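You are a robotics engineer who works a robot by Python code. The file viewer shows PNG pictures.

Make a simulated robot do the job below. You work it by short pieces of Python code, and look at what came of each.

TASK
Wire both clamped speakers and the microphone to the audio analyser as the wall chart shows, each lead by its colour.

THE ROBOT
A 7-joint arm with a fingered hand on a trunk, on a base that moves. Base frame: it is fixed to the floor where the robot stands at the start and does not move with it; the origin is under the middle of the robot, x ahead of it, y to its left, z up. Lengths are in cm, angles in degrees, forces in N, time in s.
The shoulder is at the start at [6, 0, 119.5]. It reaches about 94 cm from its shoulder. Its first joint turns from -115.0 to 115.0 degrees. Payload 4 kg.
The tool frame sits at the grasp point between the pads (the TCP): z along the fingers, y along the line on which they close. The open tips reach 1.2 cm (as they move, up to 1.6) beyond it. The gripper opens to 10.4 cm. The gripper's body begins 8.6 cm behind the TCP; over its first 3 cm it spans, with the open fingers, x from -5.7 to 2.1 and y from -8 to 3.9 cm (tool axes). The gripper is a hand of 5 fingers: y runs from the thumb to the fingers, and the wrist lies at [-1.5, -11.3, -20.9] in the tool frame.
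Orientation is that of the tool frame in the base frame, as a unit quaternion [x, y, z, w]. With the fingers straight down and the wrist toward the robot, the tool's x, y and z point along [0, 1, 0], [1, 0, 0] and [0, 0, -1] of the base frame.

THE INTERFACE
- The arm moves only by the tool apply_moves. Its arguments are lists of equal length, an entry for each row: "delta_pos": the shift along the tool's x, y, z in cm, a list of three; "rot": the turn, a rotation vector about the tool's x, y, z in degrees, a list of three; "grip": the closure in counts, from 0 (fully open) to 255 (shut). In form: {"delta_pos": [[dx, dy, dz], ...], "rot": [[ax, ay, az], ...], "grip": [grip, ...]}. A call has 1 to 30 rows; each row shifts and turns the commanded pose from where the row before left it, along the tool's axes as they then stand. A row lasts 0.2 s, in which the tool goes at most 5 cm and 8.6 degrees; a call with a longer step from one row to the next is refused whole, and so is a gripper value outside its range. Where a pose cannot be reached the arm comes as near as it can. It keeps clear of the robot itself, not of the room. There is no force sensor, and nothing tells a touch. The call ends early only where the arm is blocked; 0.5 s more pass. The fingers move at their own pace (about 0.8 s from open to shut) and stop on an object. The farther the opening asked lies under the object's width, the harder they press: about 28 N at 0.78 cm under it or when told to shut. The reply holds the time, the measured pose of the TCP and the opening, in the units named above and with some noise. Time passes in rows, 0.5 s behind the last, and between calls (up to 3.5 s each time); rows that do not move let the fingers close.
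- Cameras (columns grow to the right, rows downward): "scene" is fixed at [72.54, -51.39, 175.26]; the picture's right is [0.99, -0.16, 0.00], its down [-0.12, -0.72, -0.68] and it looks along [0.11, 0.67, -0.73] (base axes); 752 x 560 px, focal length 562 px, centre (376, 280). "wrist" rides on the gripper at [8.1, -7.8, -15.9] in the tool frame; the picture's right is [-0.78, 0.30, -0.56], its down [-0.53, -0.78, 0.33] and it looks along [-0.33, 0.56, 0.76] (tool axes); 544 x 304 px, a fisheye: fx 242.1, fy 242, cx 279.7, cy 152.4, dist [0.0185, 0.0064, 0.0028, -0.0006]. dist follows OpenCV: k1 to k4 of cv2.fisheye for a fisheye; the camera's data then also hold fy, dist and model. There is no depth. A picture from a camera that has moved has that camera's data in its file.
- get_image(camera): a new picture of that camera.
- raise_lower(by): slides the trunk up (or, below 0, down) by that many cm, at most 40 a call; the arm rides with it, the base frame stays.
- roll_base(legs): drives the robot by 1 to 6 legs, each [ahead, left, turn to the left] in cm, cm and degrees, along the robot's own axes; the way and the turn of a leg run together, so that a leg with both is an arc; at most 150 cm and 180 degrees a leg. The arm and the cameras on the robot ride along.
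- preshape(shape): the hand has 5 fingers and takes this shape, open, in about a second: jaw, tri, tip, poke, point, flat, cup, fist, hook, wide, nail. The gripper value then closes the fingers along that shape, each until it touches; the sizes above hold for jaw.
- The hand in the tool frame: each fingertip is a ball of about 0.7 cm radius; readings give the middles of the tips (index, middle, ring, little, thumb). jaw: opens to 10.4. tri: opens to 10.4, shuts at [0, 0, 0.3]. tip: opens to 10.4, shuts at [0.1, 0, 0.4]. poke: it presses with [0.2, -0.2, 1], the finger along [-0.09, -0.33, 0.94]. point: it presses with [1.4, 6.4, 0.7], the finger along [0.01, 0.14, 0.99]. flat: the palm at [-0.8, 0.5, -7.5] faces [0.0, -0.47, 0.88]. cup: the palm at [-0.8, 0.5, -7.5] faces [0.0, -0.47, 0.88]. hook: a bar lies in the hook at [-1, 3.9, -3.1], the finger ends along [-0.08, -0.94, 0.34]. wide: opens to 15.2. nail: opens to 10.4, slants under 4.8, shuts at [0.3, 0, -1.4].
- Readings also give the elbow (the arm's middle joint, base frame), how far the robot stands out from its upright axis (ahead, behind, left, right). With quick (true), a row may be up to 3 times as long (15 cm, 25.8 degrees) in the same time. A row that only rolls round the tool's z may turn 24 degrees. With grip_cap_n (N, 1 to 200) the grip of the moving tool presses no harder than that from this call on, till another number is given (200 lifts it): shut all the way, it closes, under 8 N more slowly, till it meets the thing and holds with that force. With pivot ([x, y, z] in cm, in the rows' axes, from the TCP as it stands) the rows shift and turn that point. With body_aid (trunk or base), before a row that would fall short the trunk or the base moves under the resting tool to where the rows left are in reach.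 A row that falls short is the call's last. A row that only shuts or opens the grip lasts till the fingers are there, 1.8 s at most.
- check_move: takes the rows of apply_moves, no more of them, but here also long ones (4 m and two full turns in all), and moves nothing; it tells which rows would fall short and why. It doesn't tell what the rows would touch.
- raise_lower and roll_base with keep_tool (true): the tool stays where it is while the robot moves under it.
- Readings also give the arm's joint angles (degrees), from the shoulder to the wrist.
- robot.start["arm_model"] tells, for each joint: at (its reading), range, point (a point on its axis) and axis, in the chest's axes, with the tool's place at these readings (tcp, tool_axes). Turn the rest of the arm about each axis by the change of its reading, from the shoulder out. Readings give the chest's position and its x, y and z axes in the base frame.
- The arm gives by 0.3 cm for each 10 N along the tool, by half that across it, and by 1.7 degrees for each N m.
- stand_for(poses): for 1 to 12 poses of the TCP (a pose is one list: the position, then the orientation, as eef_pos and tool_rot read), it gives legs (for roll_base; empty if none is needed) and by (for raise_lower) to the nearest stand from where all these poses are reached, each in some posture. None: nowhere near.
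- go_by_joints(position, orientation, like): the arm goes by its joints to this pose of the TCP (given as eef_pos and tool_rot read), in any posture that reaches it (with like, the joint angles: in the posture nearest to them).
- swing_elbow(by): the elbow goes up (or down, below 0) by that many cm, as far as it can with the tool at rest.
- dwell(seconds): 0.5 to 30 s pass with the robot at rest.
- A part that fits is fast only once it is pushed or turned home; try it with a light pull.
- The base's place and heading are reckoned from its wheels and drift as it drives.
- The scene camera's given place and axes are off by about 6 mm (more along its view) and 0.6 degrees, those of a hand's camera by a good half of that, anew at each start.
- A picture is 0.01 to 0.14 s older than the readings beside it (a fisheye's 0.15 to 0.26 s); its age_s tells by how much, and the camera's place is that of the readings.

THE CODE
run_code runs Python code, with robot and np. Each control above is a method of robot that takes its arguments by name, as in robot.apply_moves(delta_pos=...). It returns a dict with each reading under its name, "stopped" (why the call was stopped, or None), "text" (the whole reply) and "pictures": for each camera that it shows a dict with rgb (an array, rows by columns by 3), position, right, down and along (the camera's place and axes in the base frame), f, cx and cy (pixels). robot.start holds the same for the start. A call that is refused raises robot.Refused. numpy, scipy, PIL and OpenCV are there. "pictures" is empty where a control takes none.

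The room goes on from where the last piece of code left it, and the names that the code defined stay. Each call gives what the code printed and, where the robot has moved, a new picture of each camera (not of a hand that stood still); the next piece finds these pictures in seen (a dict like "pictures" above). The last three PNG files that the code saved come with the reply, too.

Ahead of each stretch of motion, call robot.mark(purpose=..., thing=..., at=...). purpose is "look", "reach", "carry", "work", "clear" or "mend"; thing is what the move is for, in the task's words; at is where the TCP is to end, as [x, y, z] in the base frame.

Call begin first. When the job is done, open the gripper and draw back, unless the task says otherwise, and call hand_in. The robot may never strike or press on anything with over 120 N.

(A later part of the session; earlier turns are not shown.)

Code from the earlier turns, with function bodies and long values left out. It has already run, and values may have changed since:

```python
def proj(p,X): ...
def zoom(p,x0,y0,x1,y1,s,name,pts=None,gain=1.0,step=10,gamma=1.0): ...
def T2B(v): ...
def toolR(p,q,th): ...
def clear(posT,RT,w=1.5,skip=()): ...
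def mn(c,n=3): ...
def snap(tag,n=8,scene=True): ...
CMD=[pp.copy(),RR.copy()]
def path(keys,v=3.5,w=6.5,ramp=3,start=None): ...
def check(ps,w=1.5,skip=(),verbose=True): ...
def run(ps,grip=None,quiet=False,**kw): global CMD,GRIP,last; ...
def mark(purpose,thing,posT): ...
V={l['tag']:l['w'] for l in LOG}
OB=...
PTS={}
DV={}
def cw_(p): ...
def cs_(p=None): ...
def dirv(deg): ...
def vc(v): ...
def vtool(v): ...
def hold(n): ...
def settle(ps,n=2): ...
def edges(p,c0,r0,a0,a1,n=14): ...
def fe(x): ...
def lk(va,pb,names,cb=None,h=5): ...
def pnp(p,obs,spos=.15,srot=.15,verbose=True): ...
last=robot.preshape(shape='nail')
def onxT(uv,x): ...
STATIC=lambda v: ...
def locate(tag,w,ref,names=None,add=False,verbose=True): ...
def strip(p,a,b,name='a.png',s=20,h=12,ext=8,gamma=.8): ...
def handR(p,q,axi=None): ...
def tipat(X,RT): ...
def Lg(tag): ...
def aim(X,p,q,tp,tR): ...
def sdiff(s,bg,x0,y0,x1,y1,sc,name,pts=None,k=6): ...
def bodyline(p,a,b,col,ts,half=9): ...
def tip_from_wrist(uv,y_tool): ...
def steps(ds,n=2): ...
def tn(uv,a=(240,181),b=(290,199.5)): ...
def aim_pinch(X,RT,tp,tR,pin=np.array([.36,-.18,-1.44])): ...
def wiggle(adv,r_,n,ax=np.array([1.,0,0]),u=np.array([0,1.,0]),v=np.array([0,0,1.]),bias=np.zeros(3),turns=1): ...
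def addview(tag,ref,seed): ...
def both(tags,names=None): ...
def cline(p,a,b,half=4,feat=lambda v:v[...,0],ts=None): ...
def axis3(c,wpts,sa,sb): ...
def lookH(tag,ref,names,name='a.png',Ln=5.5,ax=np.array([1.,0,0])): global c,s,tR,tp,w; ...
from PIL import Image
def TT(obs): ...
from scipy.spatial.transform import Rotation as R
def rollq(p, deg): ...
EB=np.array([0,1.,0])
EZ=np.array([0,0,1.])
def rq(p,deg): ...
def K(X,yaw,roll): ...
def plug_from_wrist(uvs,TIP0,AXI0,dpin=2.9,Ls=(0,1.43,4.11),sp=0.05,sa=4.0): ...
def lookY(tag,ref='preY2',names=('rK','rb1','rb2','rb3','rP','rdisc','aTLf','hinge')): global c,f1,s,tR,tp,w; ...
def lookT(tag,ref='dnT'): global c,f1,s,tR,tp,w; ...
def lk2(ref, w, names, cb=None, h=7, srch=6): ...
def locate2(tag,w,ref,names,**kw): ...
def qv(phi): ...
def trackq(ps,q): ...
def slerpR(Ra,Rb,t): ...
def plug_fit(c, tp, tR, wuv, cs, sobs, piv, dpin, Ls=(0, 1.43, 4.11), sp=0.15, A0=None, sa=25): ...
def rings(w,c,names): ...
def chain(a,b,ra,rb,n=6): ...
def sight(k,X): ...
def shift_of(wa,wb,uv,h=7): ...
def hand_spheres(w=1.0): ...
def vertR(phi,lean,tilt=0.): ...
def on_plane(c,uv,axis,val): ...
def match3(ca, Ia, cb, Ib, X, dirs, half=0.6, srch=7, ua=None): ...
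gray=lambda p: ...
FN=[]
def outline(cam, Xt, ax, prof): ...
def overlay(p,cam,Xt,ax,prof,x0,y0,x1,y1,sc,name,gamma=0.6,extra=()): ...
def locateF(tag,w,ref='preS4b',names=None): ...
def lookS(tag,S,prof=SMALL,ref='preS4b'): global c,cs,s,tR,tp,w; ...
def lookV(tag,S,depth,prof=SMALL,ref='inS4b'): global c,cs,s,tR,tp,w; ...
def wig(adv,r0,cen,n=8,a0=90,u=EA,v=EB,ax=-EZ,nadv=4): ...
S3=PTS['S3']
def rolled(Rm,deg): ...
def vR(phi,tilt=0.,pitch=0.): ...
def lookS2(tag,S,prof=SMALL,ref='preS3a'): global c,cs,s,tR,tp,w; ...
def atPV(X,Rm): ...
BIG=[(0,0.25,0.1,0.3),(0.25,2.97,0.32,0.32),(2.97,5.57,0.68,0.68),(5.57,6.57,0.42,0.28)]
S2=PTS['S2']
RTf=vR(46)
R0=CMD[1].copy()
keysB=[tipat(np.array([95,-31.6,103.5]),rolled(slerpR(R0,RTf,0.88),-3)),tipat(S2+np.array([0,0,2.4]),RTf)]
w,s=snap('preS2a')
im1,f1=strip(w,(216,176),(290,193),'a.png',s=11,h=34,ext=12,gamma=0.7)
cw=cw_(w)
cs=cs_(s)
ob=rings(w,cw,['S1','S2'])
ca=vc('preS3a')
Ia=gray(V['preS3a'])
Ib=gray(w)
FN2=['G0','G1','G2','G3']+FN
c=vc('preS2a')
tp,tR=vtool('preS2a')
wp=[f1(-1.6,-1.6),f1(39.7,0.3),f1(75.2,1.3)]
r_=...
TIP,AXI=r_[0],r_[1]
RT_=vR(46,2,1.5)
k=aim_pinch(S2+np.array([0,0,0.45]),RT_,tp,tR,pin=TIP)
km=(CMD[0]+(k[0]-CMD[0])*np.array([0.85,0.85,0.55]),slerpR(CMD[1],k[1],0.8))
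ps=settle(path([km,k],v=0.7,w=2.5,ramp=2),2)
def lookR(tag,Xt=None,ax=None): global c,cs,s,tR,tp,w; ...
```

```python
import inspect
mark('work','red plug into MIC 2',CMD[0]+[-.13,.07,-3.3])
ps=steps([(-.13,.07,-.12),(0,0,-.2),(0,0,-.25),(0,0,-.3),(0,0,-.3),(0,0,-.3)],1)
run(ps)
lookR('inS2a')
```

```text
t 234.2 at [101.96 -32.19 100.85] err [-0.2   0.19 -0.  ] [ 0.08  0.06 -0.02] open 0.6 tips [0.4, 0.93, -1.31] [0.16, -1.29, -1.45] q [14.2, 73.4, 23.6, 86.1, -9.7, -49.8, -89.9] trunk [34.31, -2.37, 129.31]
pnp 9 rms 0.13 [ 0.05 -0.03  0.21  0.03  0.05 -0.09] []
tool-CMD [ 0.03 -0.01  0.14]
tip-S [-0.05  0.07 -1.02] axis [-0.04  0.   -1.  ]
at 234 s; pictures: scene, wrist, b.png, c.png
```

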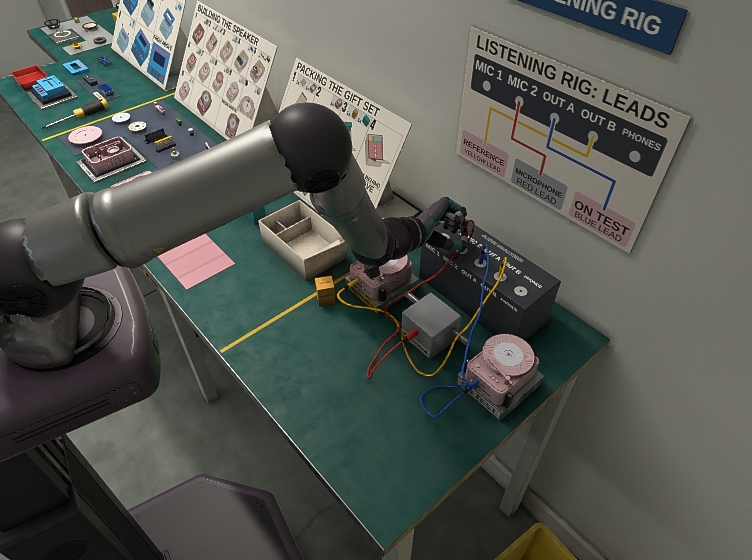

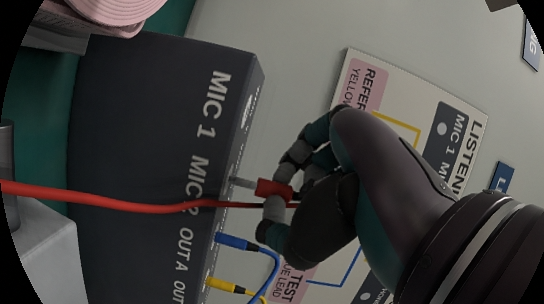

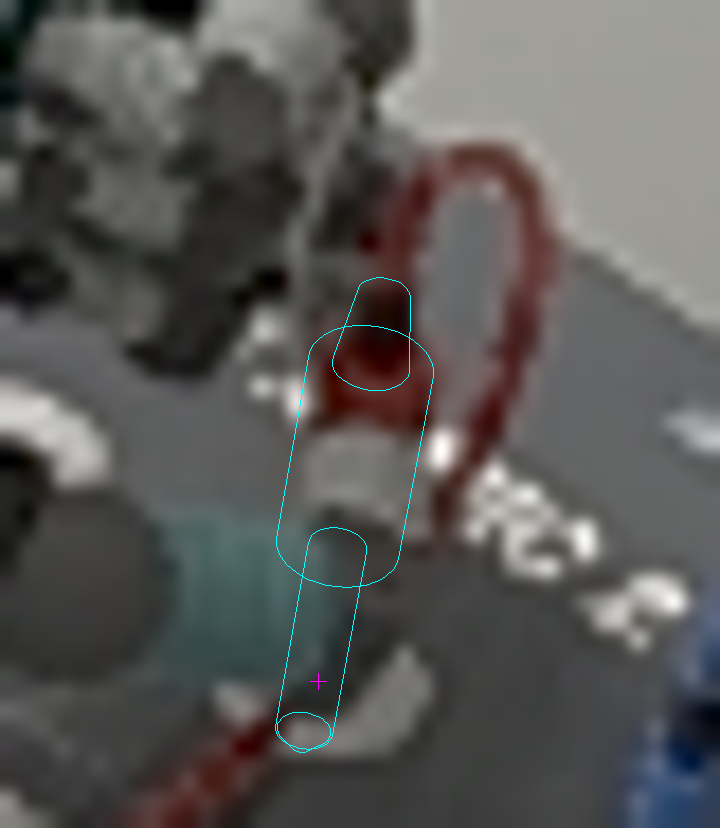

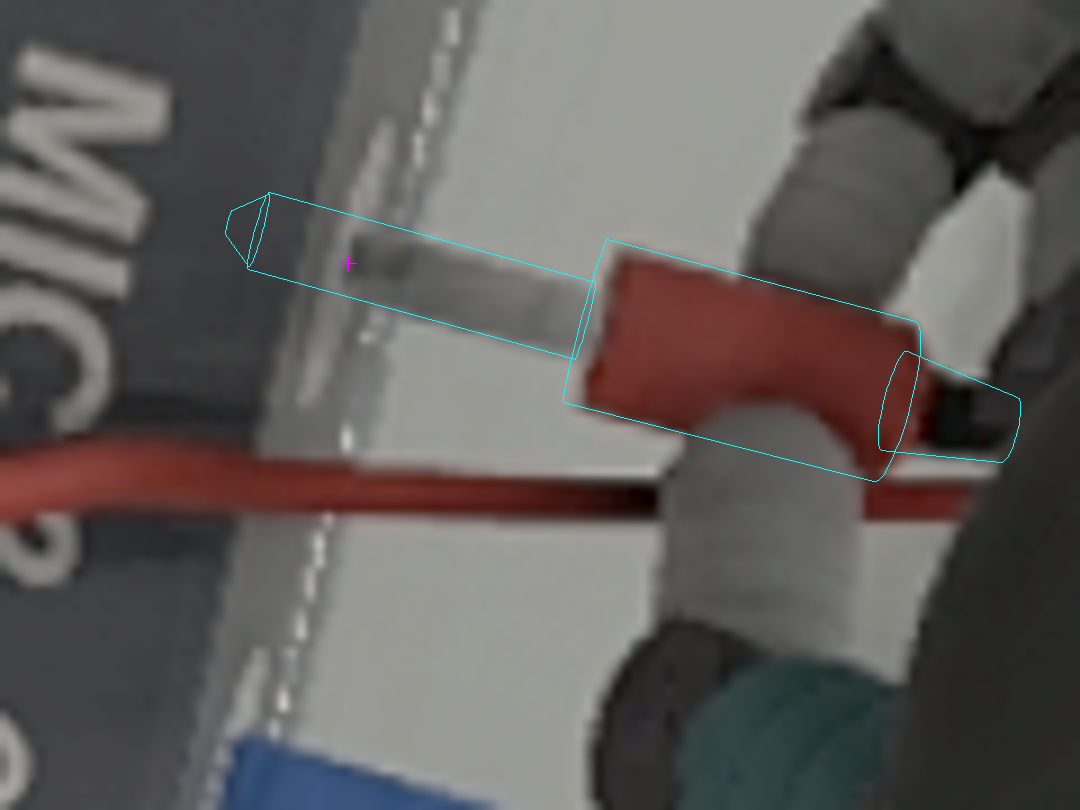

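```python
print(type(PTS), getattr(PTS,'shape',None))
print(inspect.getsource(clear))
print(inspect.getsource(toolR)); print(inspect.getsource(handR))
PINCH=TIP-4.55*AXI
print('pinch now',tp+tR@PINCH, 'S2',S2)
for nm,RT in [('now',tR),('v23,0',vertR(46,23,0)),('v23,2',vertR(46,23,2)),('v23,4',vertR(46,23,4)),('v21,2',vertR(46,21,2))]:
    ang=np.degrees(R.from_matrix(RT@tR.T).as_rotvec())
    X=S2+[0,0,1.58]
    p=X-RT@PINCH
    print(nm,ang.round(1),'y axis',RT[:,1].round(3),'AXI->',(RT@AXI).round(3),mn(clear(p,RT,1.5),5))
```

```text
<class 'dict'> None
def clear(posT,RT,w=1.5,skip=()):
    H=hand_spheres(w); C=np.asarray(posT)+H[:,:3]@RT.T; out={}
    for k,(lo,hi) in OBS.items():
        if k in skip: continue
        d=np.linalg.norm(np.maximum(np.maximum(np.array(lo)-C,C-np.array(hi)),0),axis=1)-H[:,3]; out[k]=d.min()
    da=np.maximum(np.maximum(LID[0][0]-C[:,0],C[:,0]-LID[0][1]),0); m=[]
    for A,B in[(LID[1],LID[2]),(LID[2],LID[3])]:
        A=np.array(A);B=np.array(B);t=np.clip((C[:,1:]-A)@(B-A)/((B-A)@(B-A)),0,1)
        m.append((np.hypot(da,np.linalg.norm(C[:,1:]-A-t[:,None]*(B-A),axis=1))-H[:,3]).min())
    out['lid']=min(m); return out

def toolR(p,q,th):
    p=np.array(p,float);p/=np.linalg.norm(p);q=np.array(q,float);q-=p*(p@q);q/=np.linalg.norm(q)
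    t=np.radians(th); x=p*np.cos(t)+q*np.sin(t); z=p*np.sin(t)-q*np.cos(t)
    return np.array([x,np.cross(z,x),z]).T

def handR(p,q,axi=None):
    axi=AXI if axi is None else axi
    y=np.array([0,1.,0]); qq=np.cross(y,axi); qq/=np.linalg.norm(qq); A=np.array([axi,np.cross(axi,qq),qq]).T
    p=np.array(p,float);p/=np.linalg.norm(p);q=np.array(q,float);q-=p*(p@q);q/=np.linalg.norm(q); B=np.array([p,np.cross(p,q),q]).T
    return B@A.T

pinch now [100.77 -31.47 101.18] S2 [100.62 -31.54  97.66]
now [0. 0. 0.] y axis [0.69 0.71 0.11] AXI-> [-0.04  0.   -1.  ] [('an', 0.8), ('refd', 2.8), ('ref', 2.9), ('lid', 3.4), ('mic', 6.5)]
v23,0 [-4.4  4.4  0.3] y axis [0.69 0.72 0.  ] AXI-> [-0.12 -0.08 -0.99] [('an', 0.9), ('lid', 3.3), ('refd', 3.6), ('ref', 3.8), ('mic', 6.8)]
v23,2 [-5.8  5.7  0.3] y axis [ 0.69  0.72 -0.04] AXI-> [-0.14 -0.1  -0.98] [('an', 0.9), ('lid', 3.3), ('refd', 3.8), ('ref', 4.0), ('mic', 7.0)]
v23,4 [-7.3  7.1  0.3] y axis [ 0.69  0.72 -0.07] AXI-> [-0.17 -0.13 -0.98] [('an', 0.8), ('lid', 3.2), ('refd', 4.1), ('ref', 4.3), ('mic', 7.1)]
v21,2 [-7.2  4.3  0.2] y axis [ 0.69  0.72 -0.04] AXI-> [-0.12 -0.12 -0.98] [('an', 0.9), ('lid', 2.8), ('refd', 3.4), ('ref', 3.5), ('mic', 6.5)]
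at 234 s; pictures: none, as the robot has not moved
```

```python
H=hand_spheres(1.5)
for nm,RT in [('now',tR),('v23,0',vertR(46,23,0))]:
    p=S2+[0,0,1.58]-RT@PINCH
    C=p+H[:,:3]@RT.T
    low=C[:,2]-H[:,3]-97.66
    idx=np.argsort(low)
    print(nm)
    for i in idx:
        if C[i,0]+H[i,3]>97.3 and low[i]<1.8: print('  ',H[i].round(1),C[i].round(1),low[i].round(2))
print(S3)
```

```text
now
   [ 0.3 -4.  -2.6  1. ] [ 97.4 -33.6  99.4] 0.74
   [ 0.3 -4.  -2.6  1. ] [ 97.4 -33.6  99.4] 0.74
   [ 0.3 -3.2 -2.2  0.9] [ 98.2 -33.3  99.3] 0.75
   [ 0.3 -2.5 -1.9  0.8] [ 99.  -33.   99.2] 0.76
   [ 0.3 -1.7 -1.5  0.8] [ 99.8 -32.6  99.2] 0.76
   [ 0.3 -4.2 -3.5  1.1] [ 96.6 -33.2  99.7] 0.95
   [ 0.4  1.3 -1.4  0.7] [101.9 -30.6  99.3] 0.99
   [ 0.4  1.8 -1.6  0.7] [102.1 -30.1  99.5] 1.07
   [ 0.5  2.2 -1.8  0.8] [102.2 -29.6  99.6] 1.15
   [ 0.5  2.7 -2.1  0.8] [102.4 -29.1  99.7] 1.24
   [ 0.5  2.7 -2.1  0.8] [102.4 -29.1  99.7] 1.24
   [ 0.6  3.2 -2.5  0.8] [102.4 -28.5  99.9] 1.36
   [ 0.6  3.6 -3.   0.9] [102.4 -27.8 100. ] 1.48
   [ 0.7  4.  -3.4  0.9] [102.4 -27.2 100.2] 1.6
   [ 0.7  4.  -3.4  0.9] [102.4 -27.2 100.2] 1.6
v23,0
   [ 0.4  1.3 -1.4  0.7] [101.9 -30.5  99.2] 0.81
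   [ 0.4  1.8 -1.6  0.7] [102.1 -30.   99.2] 0.84
   [ 0.5  2.2 -1.8  0.8] [102.2 -29.5  99.3] 0.88
   [ 0.3 -1.7 -1.5  0.8] [ 99.8 -32.6  99.3] 0.91
   [ 0.5  2.7 -2.1  0.8] [102.4 -29.   99.4] 0.91
   [ 0.5  2.7 -2.1  0.8] [102.4 -29.   99.4] 0.91
   [ 0.6  3.2 -2.5  0.8] [102.4 -28.4  99.5] 0.99
   [ 0.3 -2.5 -1.9  0.8] [ 99.  -33.   99.5] 0.99
   [ 0.6  3.6 -3.   0.9] [102.4 -27.8  99.6] 1.06
   [ 0.3 -3.2 -2.2  0.9] [ 98.2 -33.3  99.6] 1.07
   [ 0.7  4.  -3.4  0.9] [102.4 -27.2  99.7] 1.14
   [ 0.7  4.  -3.4  0.9] [102.4 -27.2  99.7] 1.14
   [ 0.3 -4.  -2.6  1. ] [ 97.5 -33.6  99.8] 1.14
   [ 0.3 -4.  -2.6  1. ] [ 97.5 -33.6  99.8] 1.14
   [ 0.3 -4.2 -3.5  1.1] [ 96.7 -33.2 100.1] 1.38
   [ 0.8  3.7 -4.9  0.9] [101.1 -26.4 100.2] 1.61
[100.62 -36.53  97.66]
at 234 s; pictures: none, as the robot has not moved
```

```python
ps=steps([(-.05,-.02,-.3),(-.05,-.02,-.3),(-.04,-.02,-.3),(-.04,0,-.3),(-.03,0,-.3),(-.03,0,-.3),(-.02,0,-.25),(-.02,0,-.25),(0,0,-.2)],2)
run(ps,grip_cap_n=28)
lookR('inS2b',S2-[0,0,2.97],-EZ)
```

```text
t 236.5 at [101.92 -32.3   98.88] err [0.04 0.13 0.53] [ 0.15 -0.41  0.05] open 0.6 tips [0.45, 0.93, -1.34] [-0.03, -1.28, -1.53] q [13.7, 76.5, 22.8, 84.0, -11.2, -51.3, -89.1] trunk [34.08, -2.36, 129.27]
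pnp 8 rms 0.11 [ 0.16  0.14  0.21 -0.02  0.05 -0.02] []
tool-CMD [0.18 0.03 0.67]
tip-S [-0.16  0.05 -2.99] axis [-0.04  0.   -1.  ]
at 237 s; pictures: scene, wrist, b.png, c.png
```

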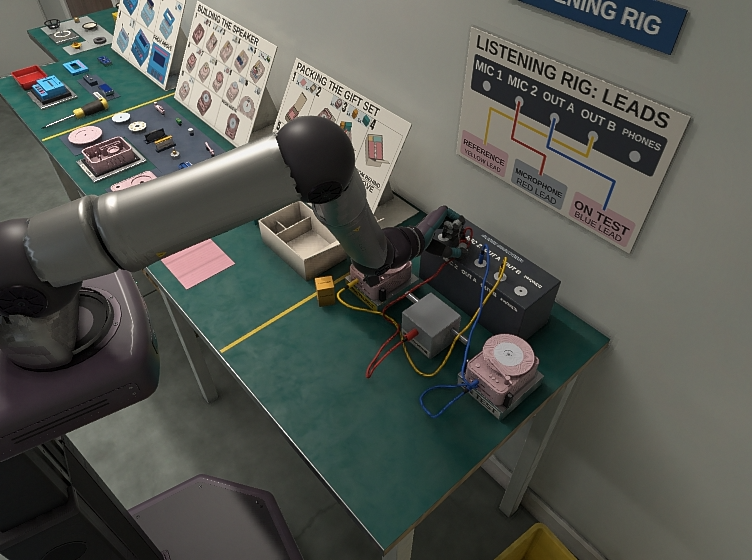

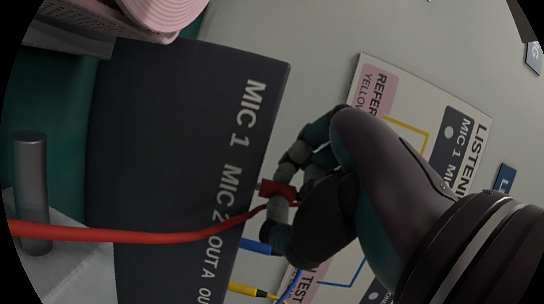

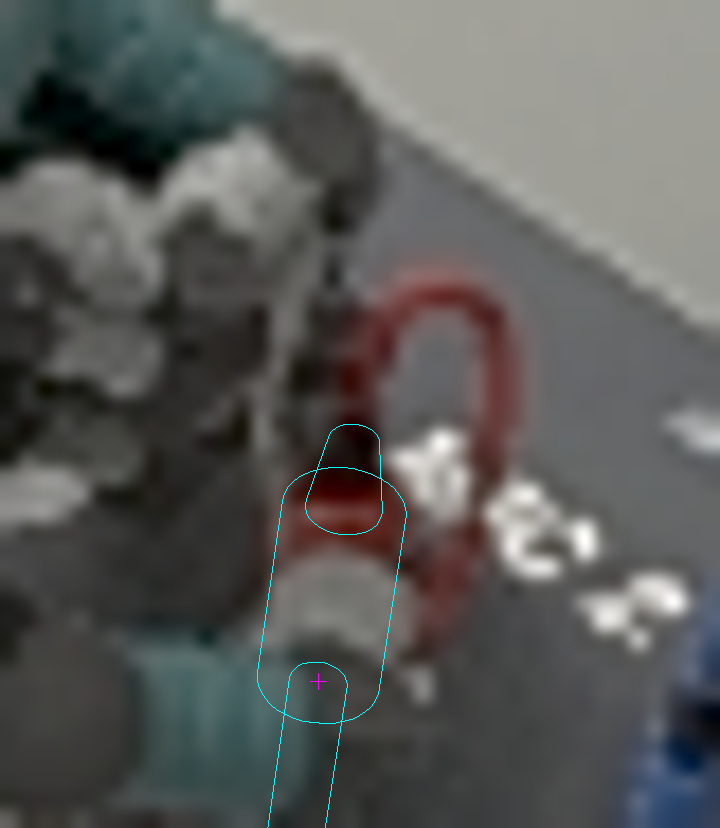

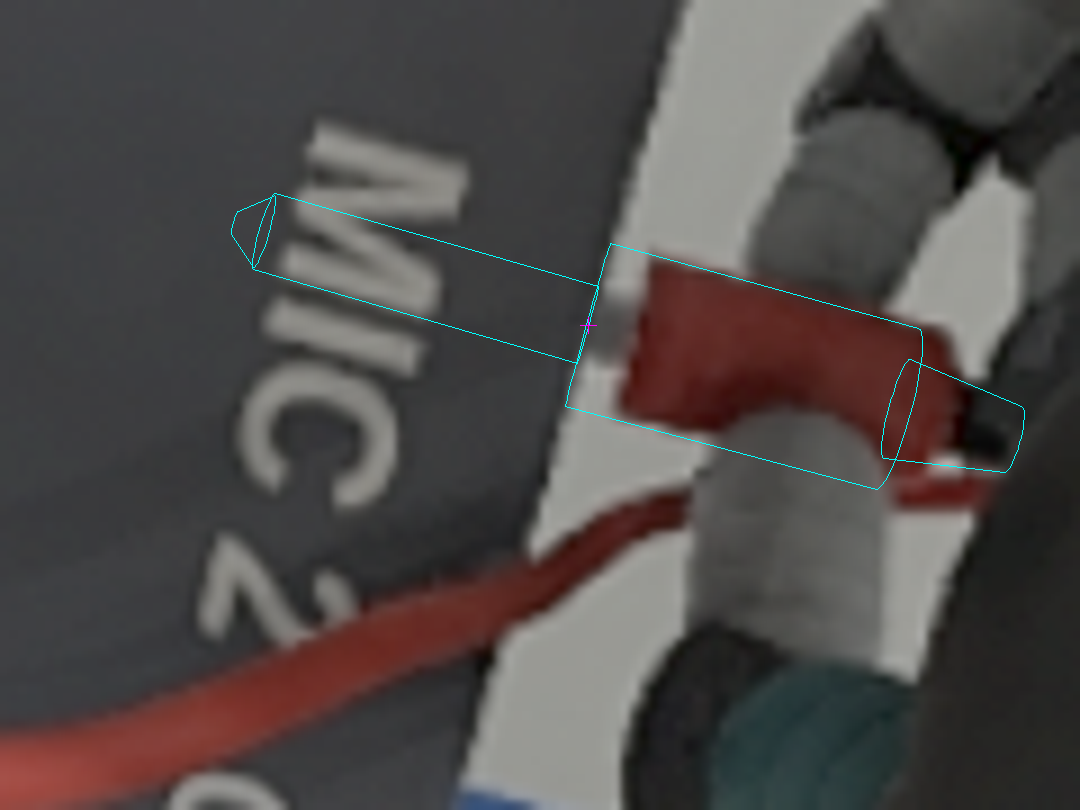

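```python
ps=wig(0.25,0.17,(0,0,0))
run(ps)
lookR('inS2c',S2-[0,0,2.97],-EZ)
```

```text
t 238.6 at [101.87 -32.36  98.62] err [-0.01  0.07  0.52] [ 0.03 -0.32  0.08] open 0.6 tips [0.45, 0.93, -1.34] [-0.03, -1.28, -1.53] q [13.5, 76.9, 22.6, 83.8, -11.2, -51.4, -89.0] trunk [34.1, -2.36, 129.27]
pnp 8 rms 0.09 [ 0.08 -0.01  0.21  0.02  0.04 -0.03] []
tool-CMD [0.19 0.03 0.59]
tip-S [-0.14  0.04 -3.33] axis [-0.04  0.   -1.  ]
at 239 s; pictures: scene, wrist, b.png, c.png
```

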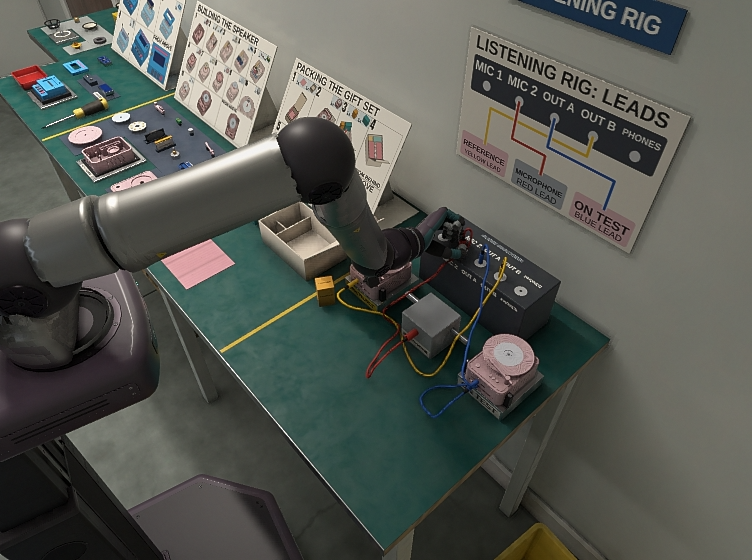

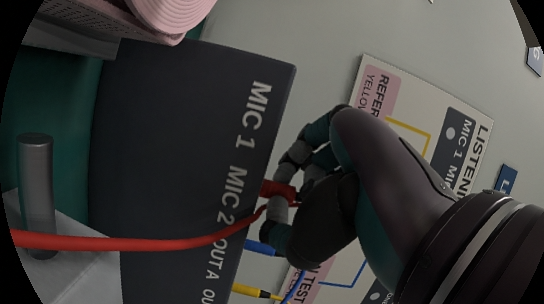

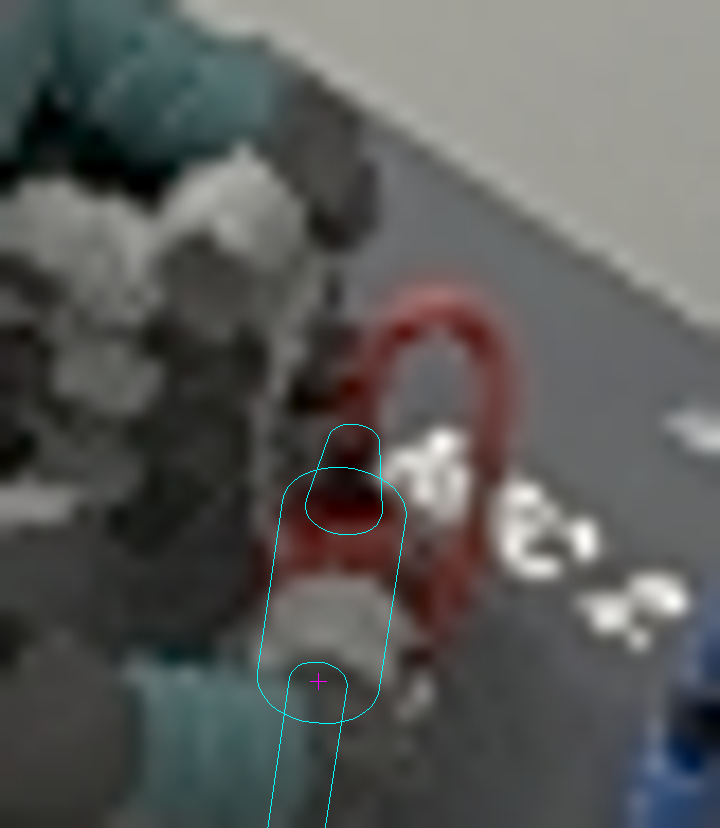

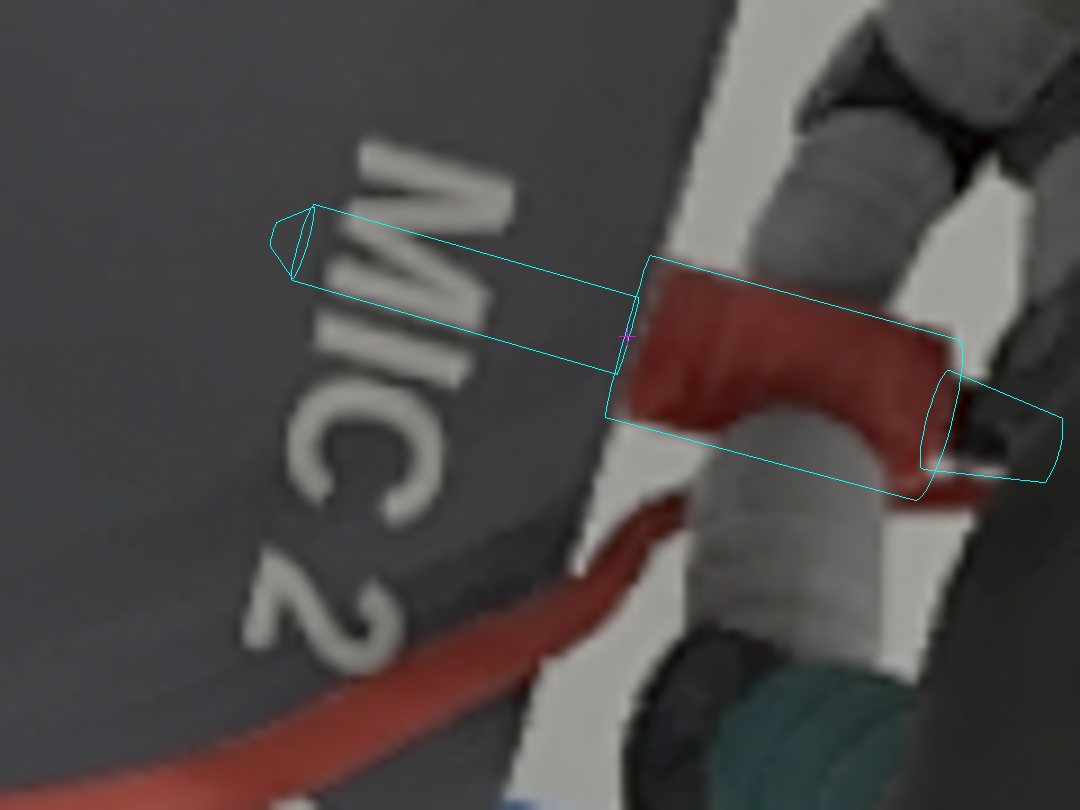

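```python
ps=wig(0.12,0.16,(0,0,0),nadv=2)
run(ps)
lookR('inS2d',S2-[0,0,2.97],-EZ)
```

```text
t 240.7 at [101.87 -32.36  98.59] err [-0.01  0.07  0.61] [ 0.01 -0.29 -0.08] open 0.6 tips [0.45, 0.93, -1.34] [-0.03, -1.28, -1.53] q [14.1, 77.4, 23.5, 83.5, -11.4, -51.3, -89.8] trunk [34.09, -2.37, 129.35]
pnp 8 rms 0.08 [ 0.08 -0.    0.21  0.02  0.03 -0.02] []
tool-CMD [0.19 0.03 0.68]
tip-S [-0.14  0.04 -3.35] axis [-0.04  0.   -1.  ]
at 241 s; pictures: scene, wrist, b.png, c.png
```

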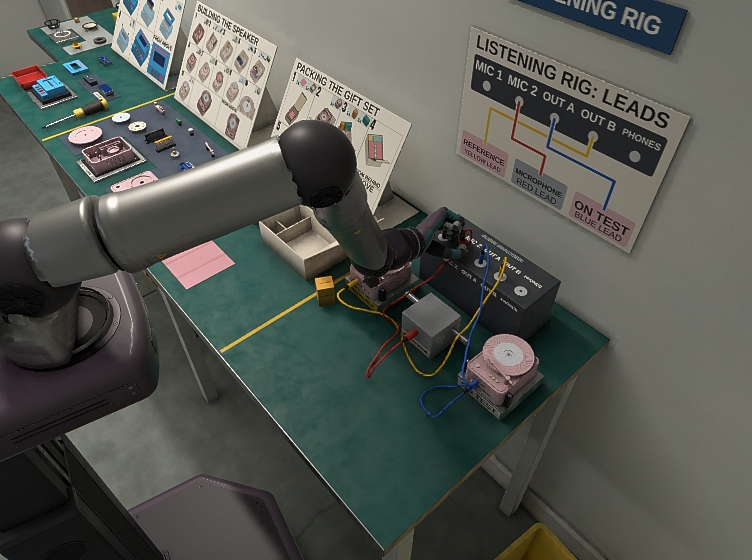

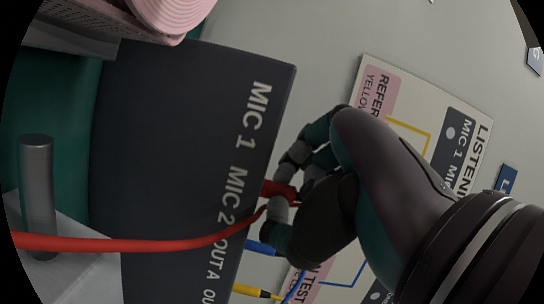

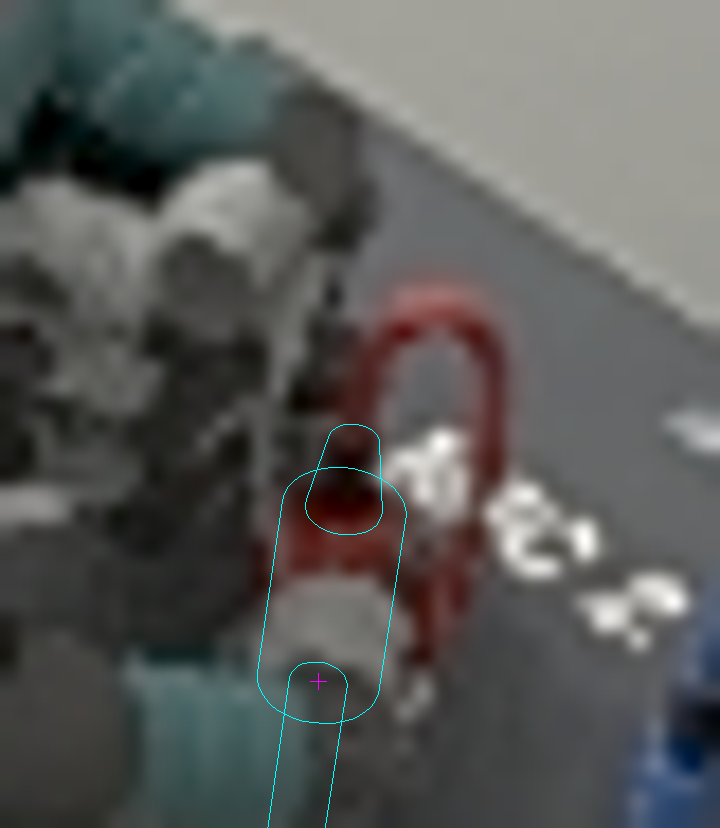

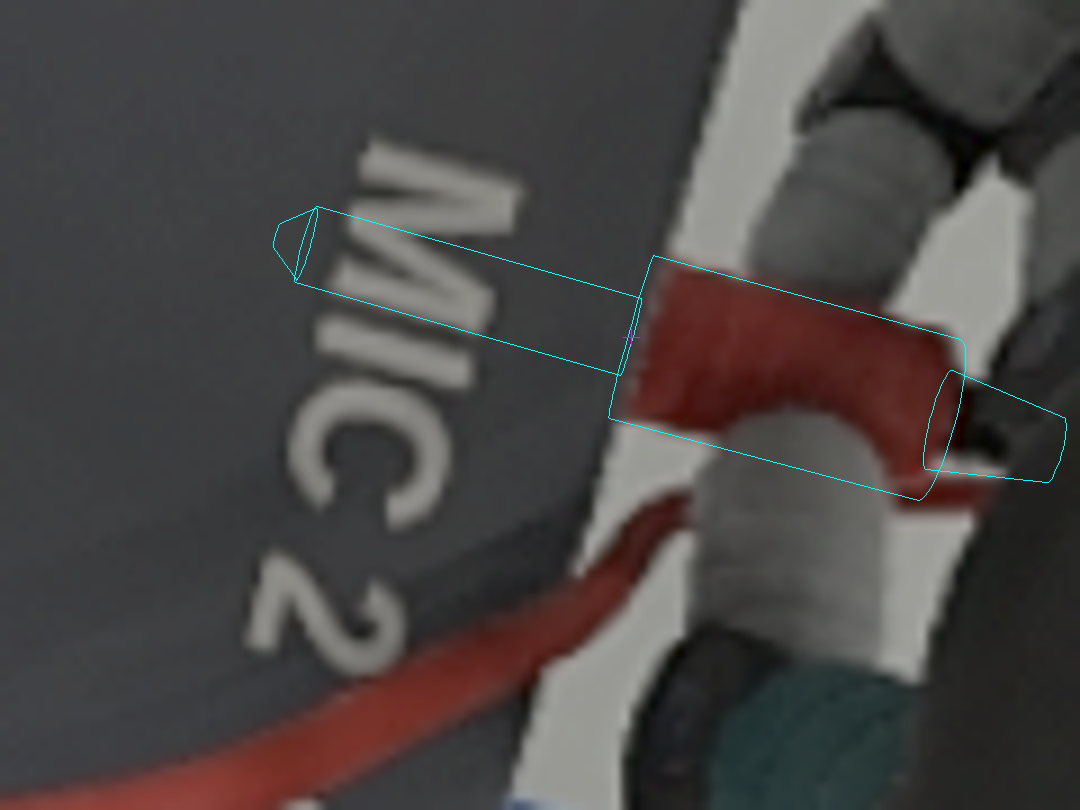

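```python
mark('work','light pull on the red plug in MIC 2',CMD[0]+[.17,0,1.0])
ps=steps([(.06,0,.3),(.06,0,.3),(.04,0,.25),(.01,0,.15)],2)
run(ps)
lookR('pullS2',S2-[0,0,2.97],-EZ)
```

```text
t 242.0 at [101.85 -32.3   98.82] err [-0.2   0.14 -0.16] [-0.14  0.03 -0.  ] open 0.55 tips [0.42, 0.81, -1.44] [0.24, -1.32, -1.54] q [14.1, 76.5, 23.3, 84.4, -11.0, -51.1, -89.9] trunk [34.33, -2.26, 129.38]
pnp 8 rms 0.08 [0.13 0.   0.2  0.01 0.03 0.02] []
tool-CMD [ 0.02  0.02 -0.09]
tip-S [-0.17  0.01 -3.12] axis [-0.04 -0.   -1.  ]
at 242 s; pictures: scene, wrist, b.png, c.png
```

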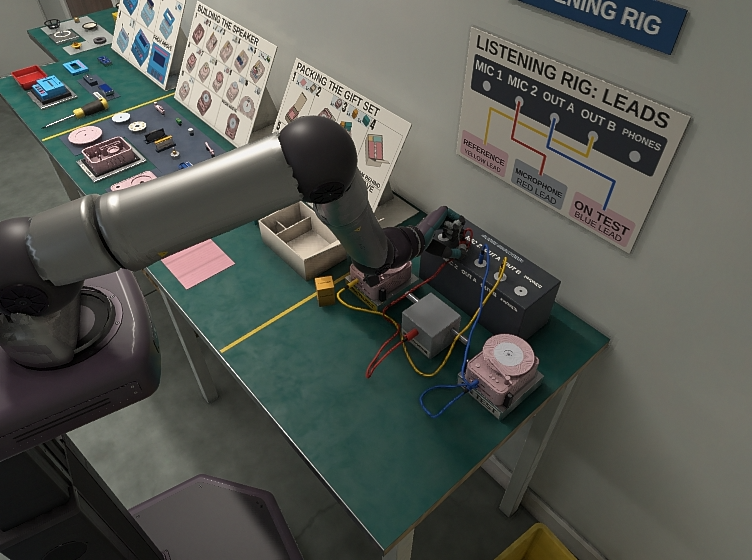

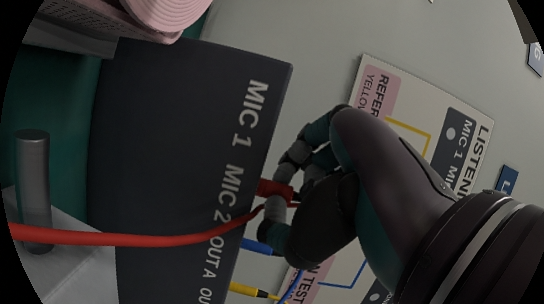

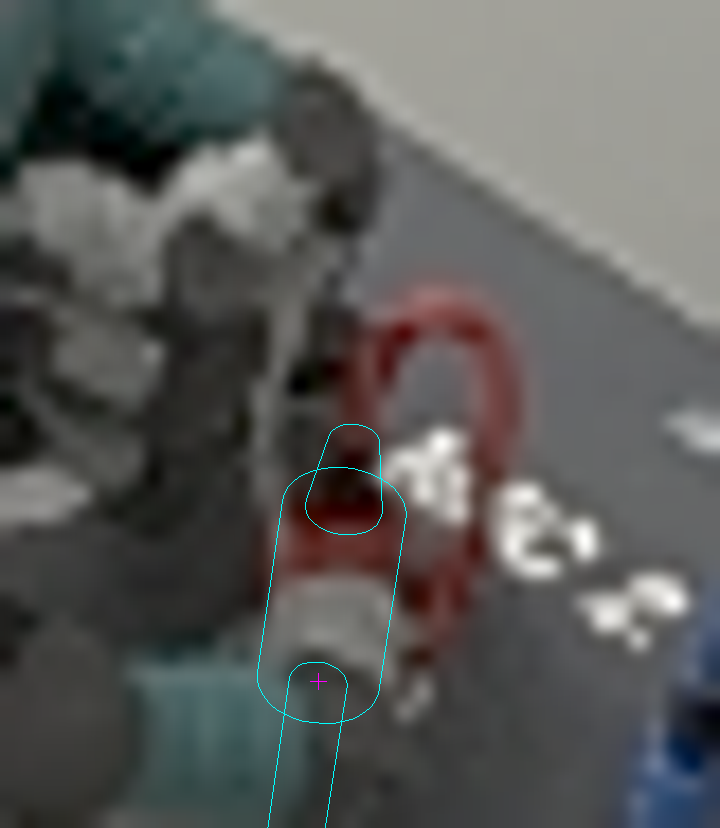

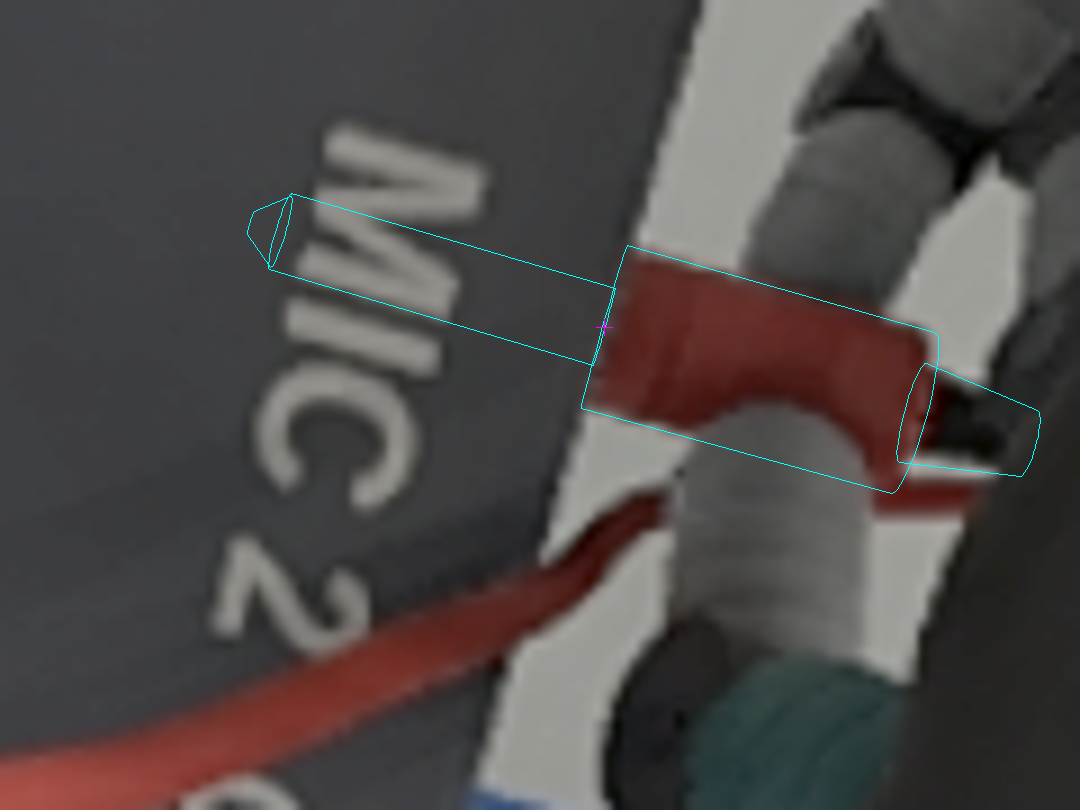

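```python
X0=CMD[0]+CMD[1]@PINCH; R0=CMD[1].copy()
def spin(d): return R.from_rotvec(np.radians(d)*EZ).as_matrix()@R0
def ap(X,Rm): return (np.array(X,float)-Rm@PINCH,Rm)
rel=[(CMD[0]+[0,0,-.1],R0)]*4
k1=ap(X0+2*qv(46)+[0,0,1.3],R0)
k2=ap(X0+3.2*qv(52)+[0,0,7.0],spin(13))
k3=ap((90,-30.5,112),spin(22))
k4=ap((78,-32,116),spin(28))
ps=path([k1,k2,k3,k4],v=2.6,w=5,ramp=5,start=rel[-1])
print(X0)
for a_,b_ in ps: print((a_+b_@PINCH).round(1),mn(clear(a_,b_,3.2),3))
t=check(rel+ps,3.2)
print(last['elbow'] if 'elbow' in last else last.keys())
```

```text
[100.63 -31.53  99.17]
[100.3 -31.2  99.3] [('an', 0.7), ('ref', 2.9), ('refd', 3.0)]
[ 99.7 -30.6  99.8] [('an', 1.2), ('lid', 2.8), ('ref', 3.5)]
[ 99.1 -30.  100.8] [('an', 2.3), ('lid', 3.0), ('ref', 4.7)]
[ 98.7 -29.7 102.5] [('lid', 2.9), ('an', 4.0), ('ref', 6.4)]
[ 98.4 -29.5 104.7] [('lid', 3.6), ('an', 6.2), ('ref', 8.9)]
[ 97.8 -29.6 106.8] [('lid', 4.7), ('an', 8.3), ('ref', 11.3)]
[ 96.1 -29.8 108.6] [('lid', 5.7), ('an', 10.4), ('mic', 13.7)]
[ 94.1 -30.  109.9] [('lid', 6.7), ('an', 12.1), ('mic', 15.6)]
[ 91.9 -30.3 111.1] [('lid', 7.4), ('an', 13.8), ('refd', 17.4)]
[ 89.7 -30.5 112.2] [('lid', 8.1), ('an', 15.6), ('poster', 18.1)]
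[ 87.4 -30.8 113.2] [('lid', 9.1), ('an', 17.5), ('poster', 19.0)]
[ 85.1 -31.1 114.1] [('lid', 10.0), ('an', 19.5), ('poster', 20.2)]
[ 82.8 -31.4 114.9] [('lid', 10.9), ('refd', 21.4), ('an', 21.6)]
[ 80.9 -31.6 115.4] [('lid', 11.5), ('refd', 22.3), ('mic', 22.5)]
[ 79.4 -31.8 115.7] [('lid', 11.8), ('refd', 23.0), ('mic', 23.0)]
[ 78.5 -31.9 115.9] [('lid', 12.1), ('refd', 23.4), ('mic', 23.4)]
[ 78. -32. 116.] [('lid', 12.2), ('mic', 23.6), ('refd', 23.6)]
21 rows [('an', 0.5), ('refd', 2.7), ('ref', 2.7), ('lid', 2.8)] every row is in reach
fingertips at the last pose, as now bent (base frame): [[82.6, 16.5, 116.1], [79.4, 14.1, 118.8], [79.7, 13.8, 120.6], [79.7, 13.5, 121.9], [83.2, 14.5, 116.1]]
[73.47, 4.19, 137.66]
at 242 s; pictures: scene, wrist
```

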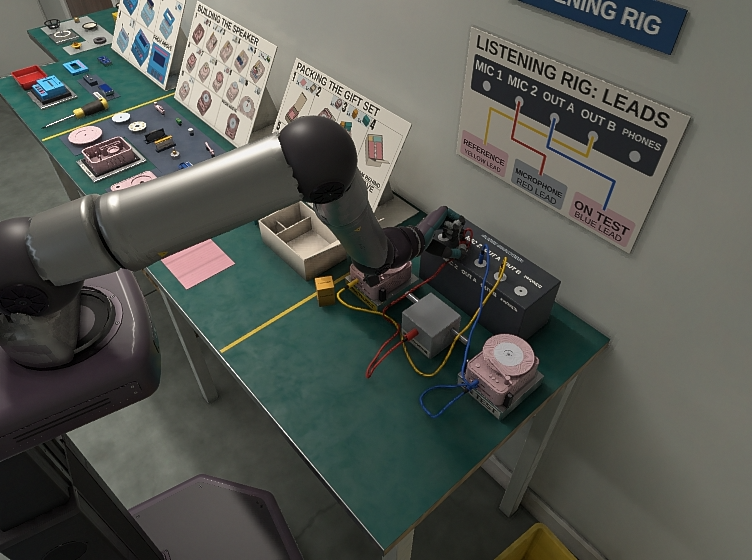

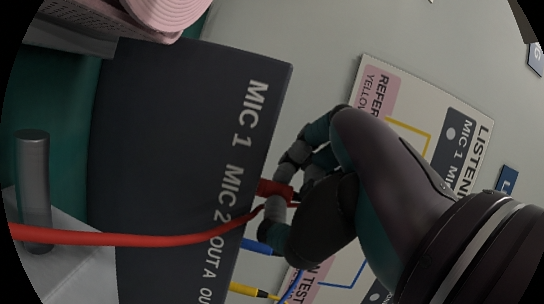

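```python
allp=rel+ps
g=[192]*len(rel)+[192]*6+[170,140,110,80,50,20]+[0]*(len(ps)-12)
for (a_,b_),gg in zip(allp[10:],g[10:]):
    cc=clear(a_,b_,10.4*(1-gg/255)+0.5); assert min(cc.values())>3,cc
mark('clear','red plug in MIC 2',ps[-1][0])
run(allp,g)
w,s=snap('final')
from PIL import Image
Image.fromarray(s['rgb'][200:440,310:580]).resize((1080,960),Image.LANCZOS).save('b.png')
Image.fromarray(w['rgb']).resize((1632,912),Image.LANCZOS).save('c.png')
```

```text
t 247.3 at [ 79.54 -32.01 115.97] err [-0.14  0.13  0.16] [-0.39 -0.16  0.01] open 9.12 tips [0.02, 5.81, 0.18] [-0.04, -5.99, 0.08] q [48.2, 39.5, 27.4, 128.1, -67.4, -53.7, -63.5] trunk [34.16, -2.35, 129.43]
at 253 s; pictures: scene, wrist, b.png, c.png
```

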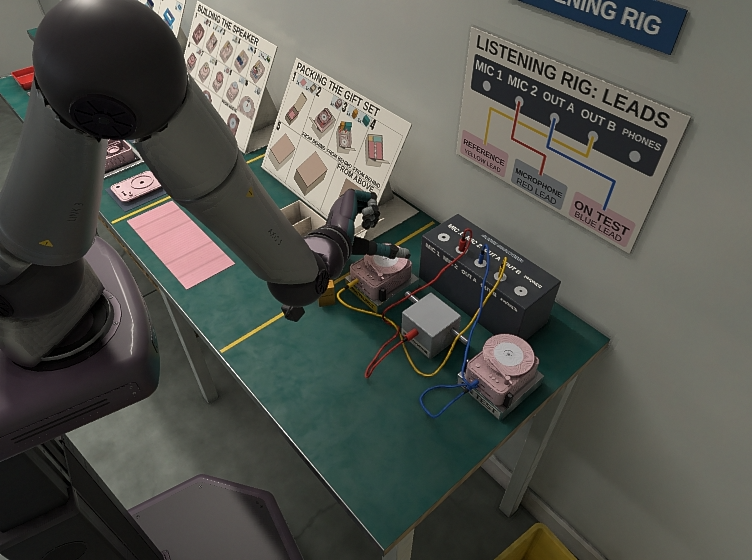

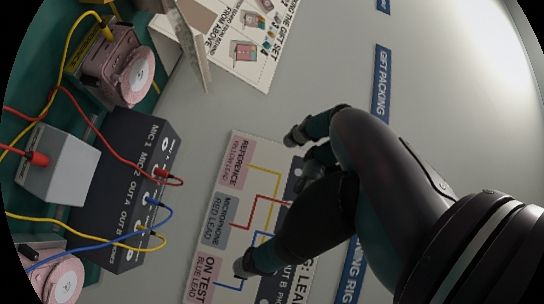

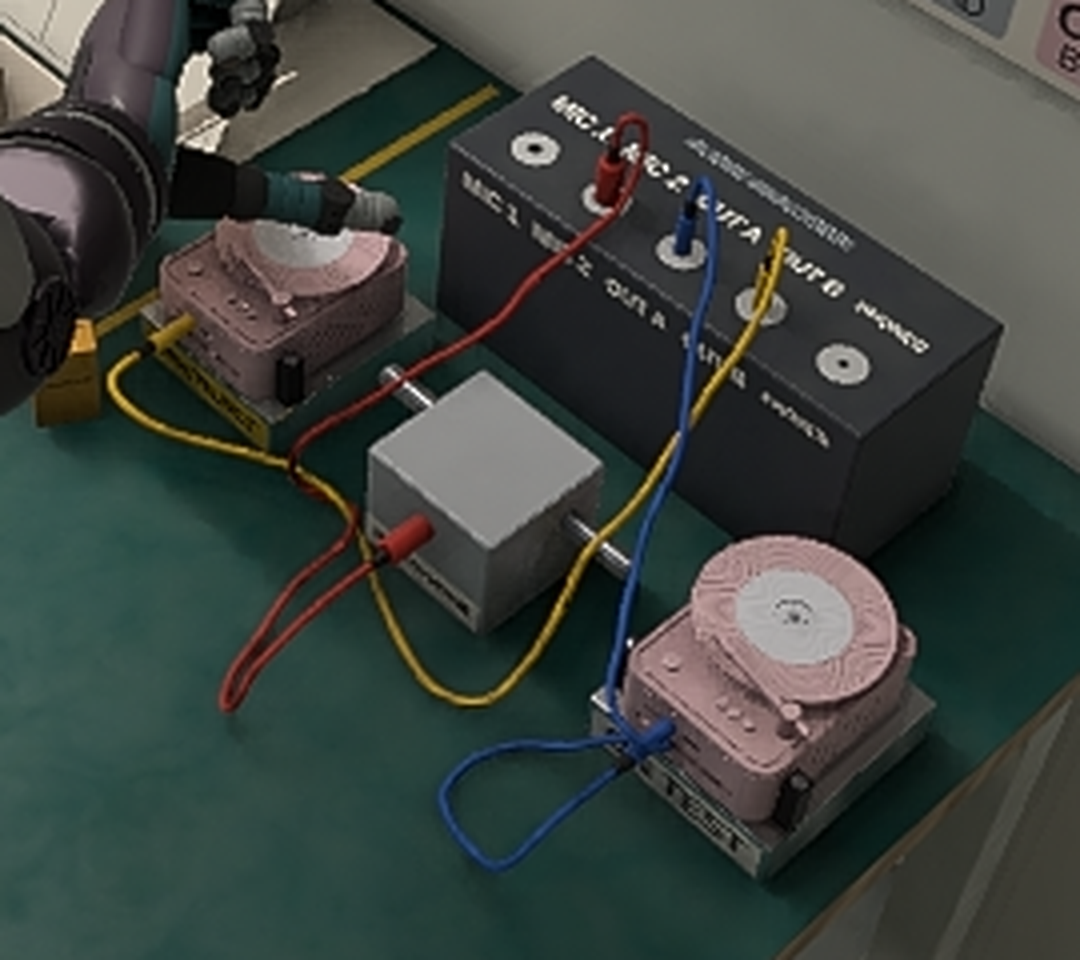

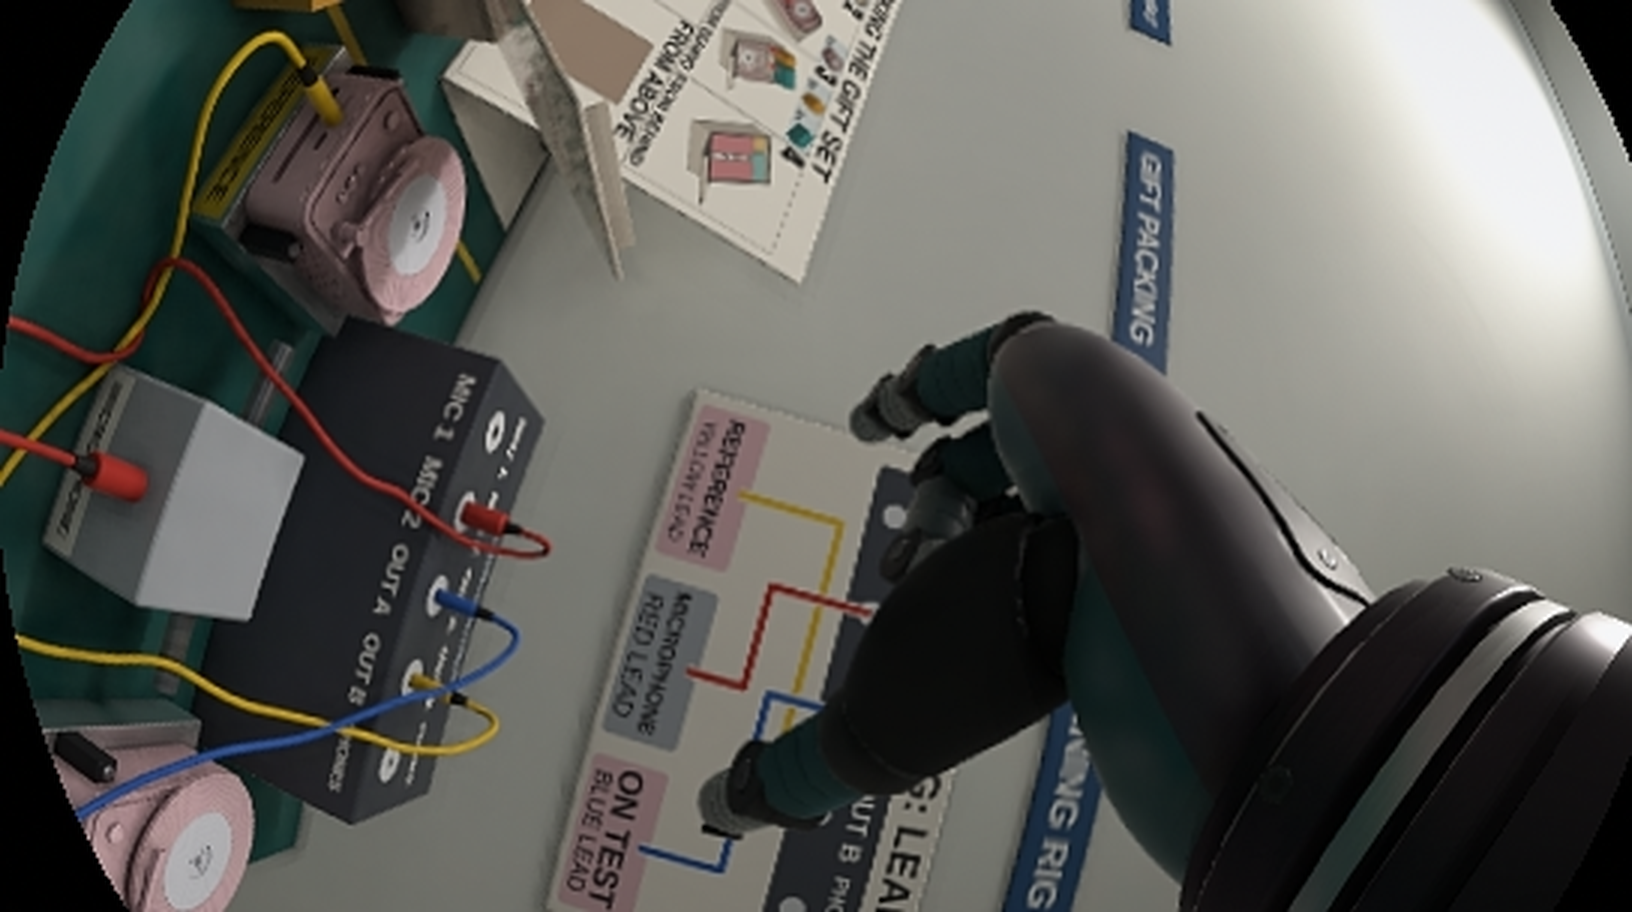

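```python
def avg(cam,n=6):
    ims=[]
    for i in range(n):
        r=robot.get_image(camera=cam); ims.append(r['pictures'][cam]['rgb'].astype(float))
    return np.mean(ims,0)
SA=avg('scene'); WA=avg('wrist')
def crop(im,cx,cy,h,k,g=0.8):
    a=(255*(np.clip(im[cy-h:cy+h,cx-h:cx+h],0,255)/255)**g).astype(np.uint8)
    return np.array(Image.fromarray(a).resize((k,k),Image.BICUBIC))
top=np.hstack([crop(SA,463,243,16,400),crop(SA,482,257,16,400),crop(SA,501,271,16,400)])
bot=np.hstack([crop(SA,353,283,16,400),crop(SA,411,335,16,400),crop(SA,472,385,16,400)])
Image.fromarray(np.vstack([top,bot])).save('a.png')
top=np.hstack([crop(WA,162,172,16,400),crop(WA,152,200,16,400),crop(WA,144,229,16,400)])
bot=np.hstack([crop(WA,107,33,16,400),crop(WA,37,158,20,400),np.zeros((400,400,3),np.uint8)])
Image.fromarray(np.vstack([top,bot])).save('b.png')
st=robot.start['pictures']['scene']['rgb']
Image.fromarray(np.hstack([st,SA.astype(np.uint8)])).save('c.png')
```

```text
at 259 s; pictures: a.png, b.png, c.png
```

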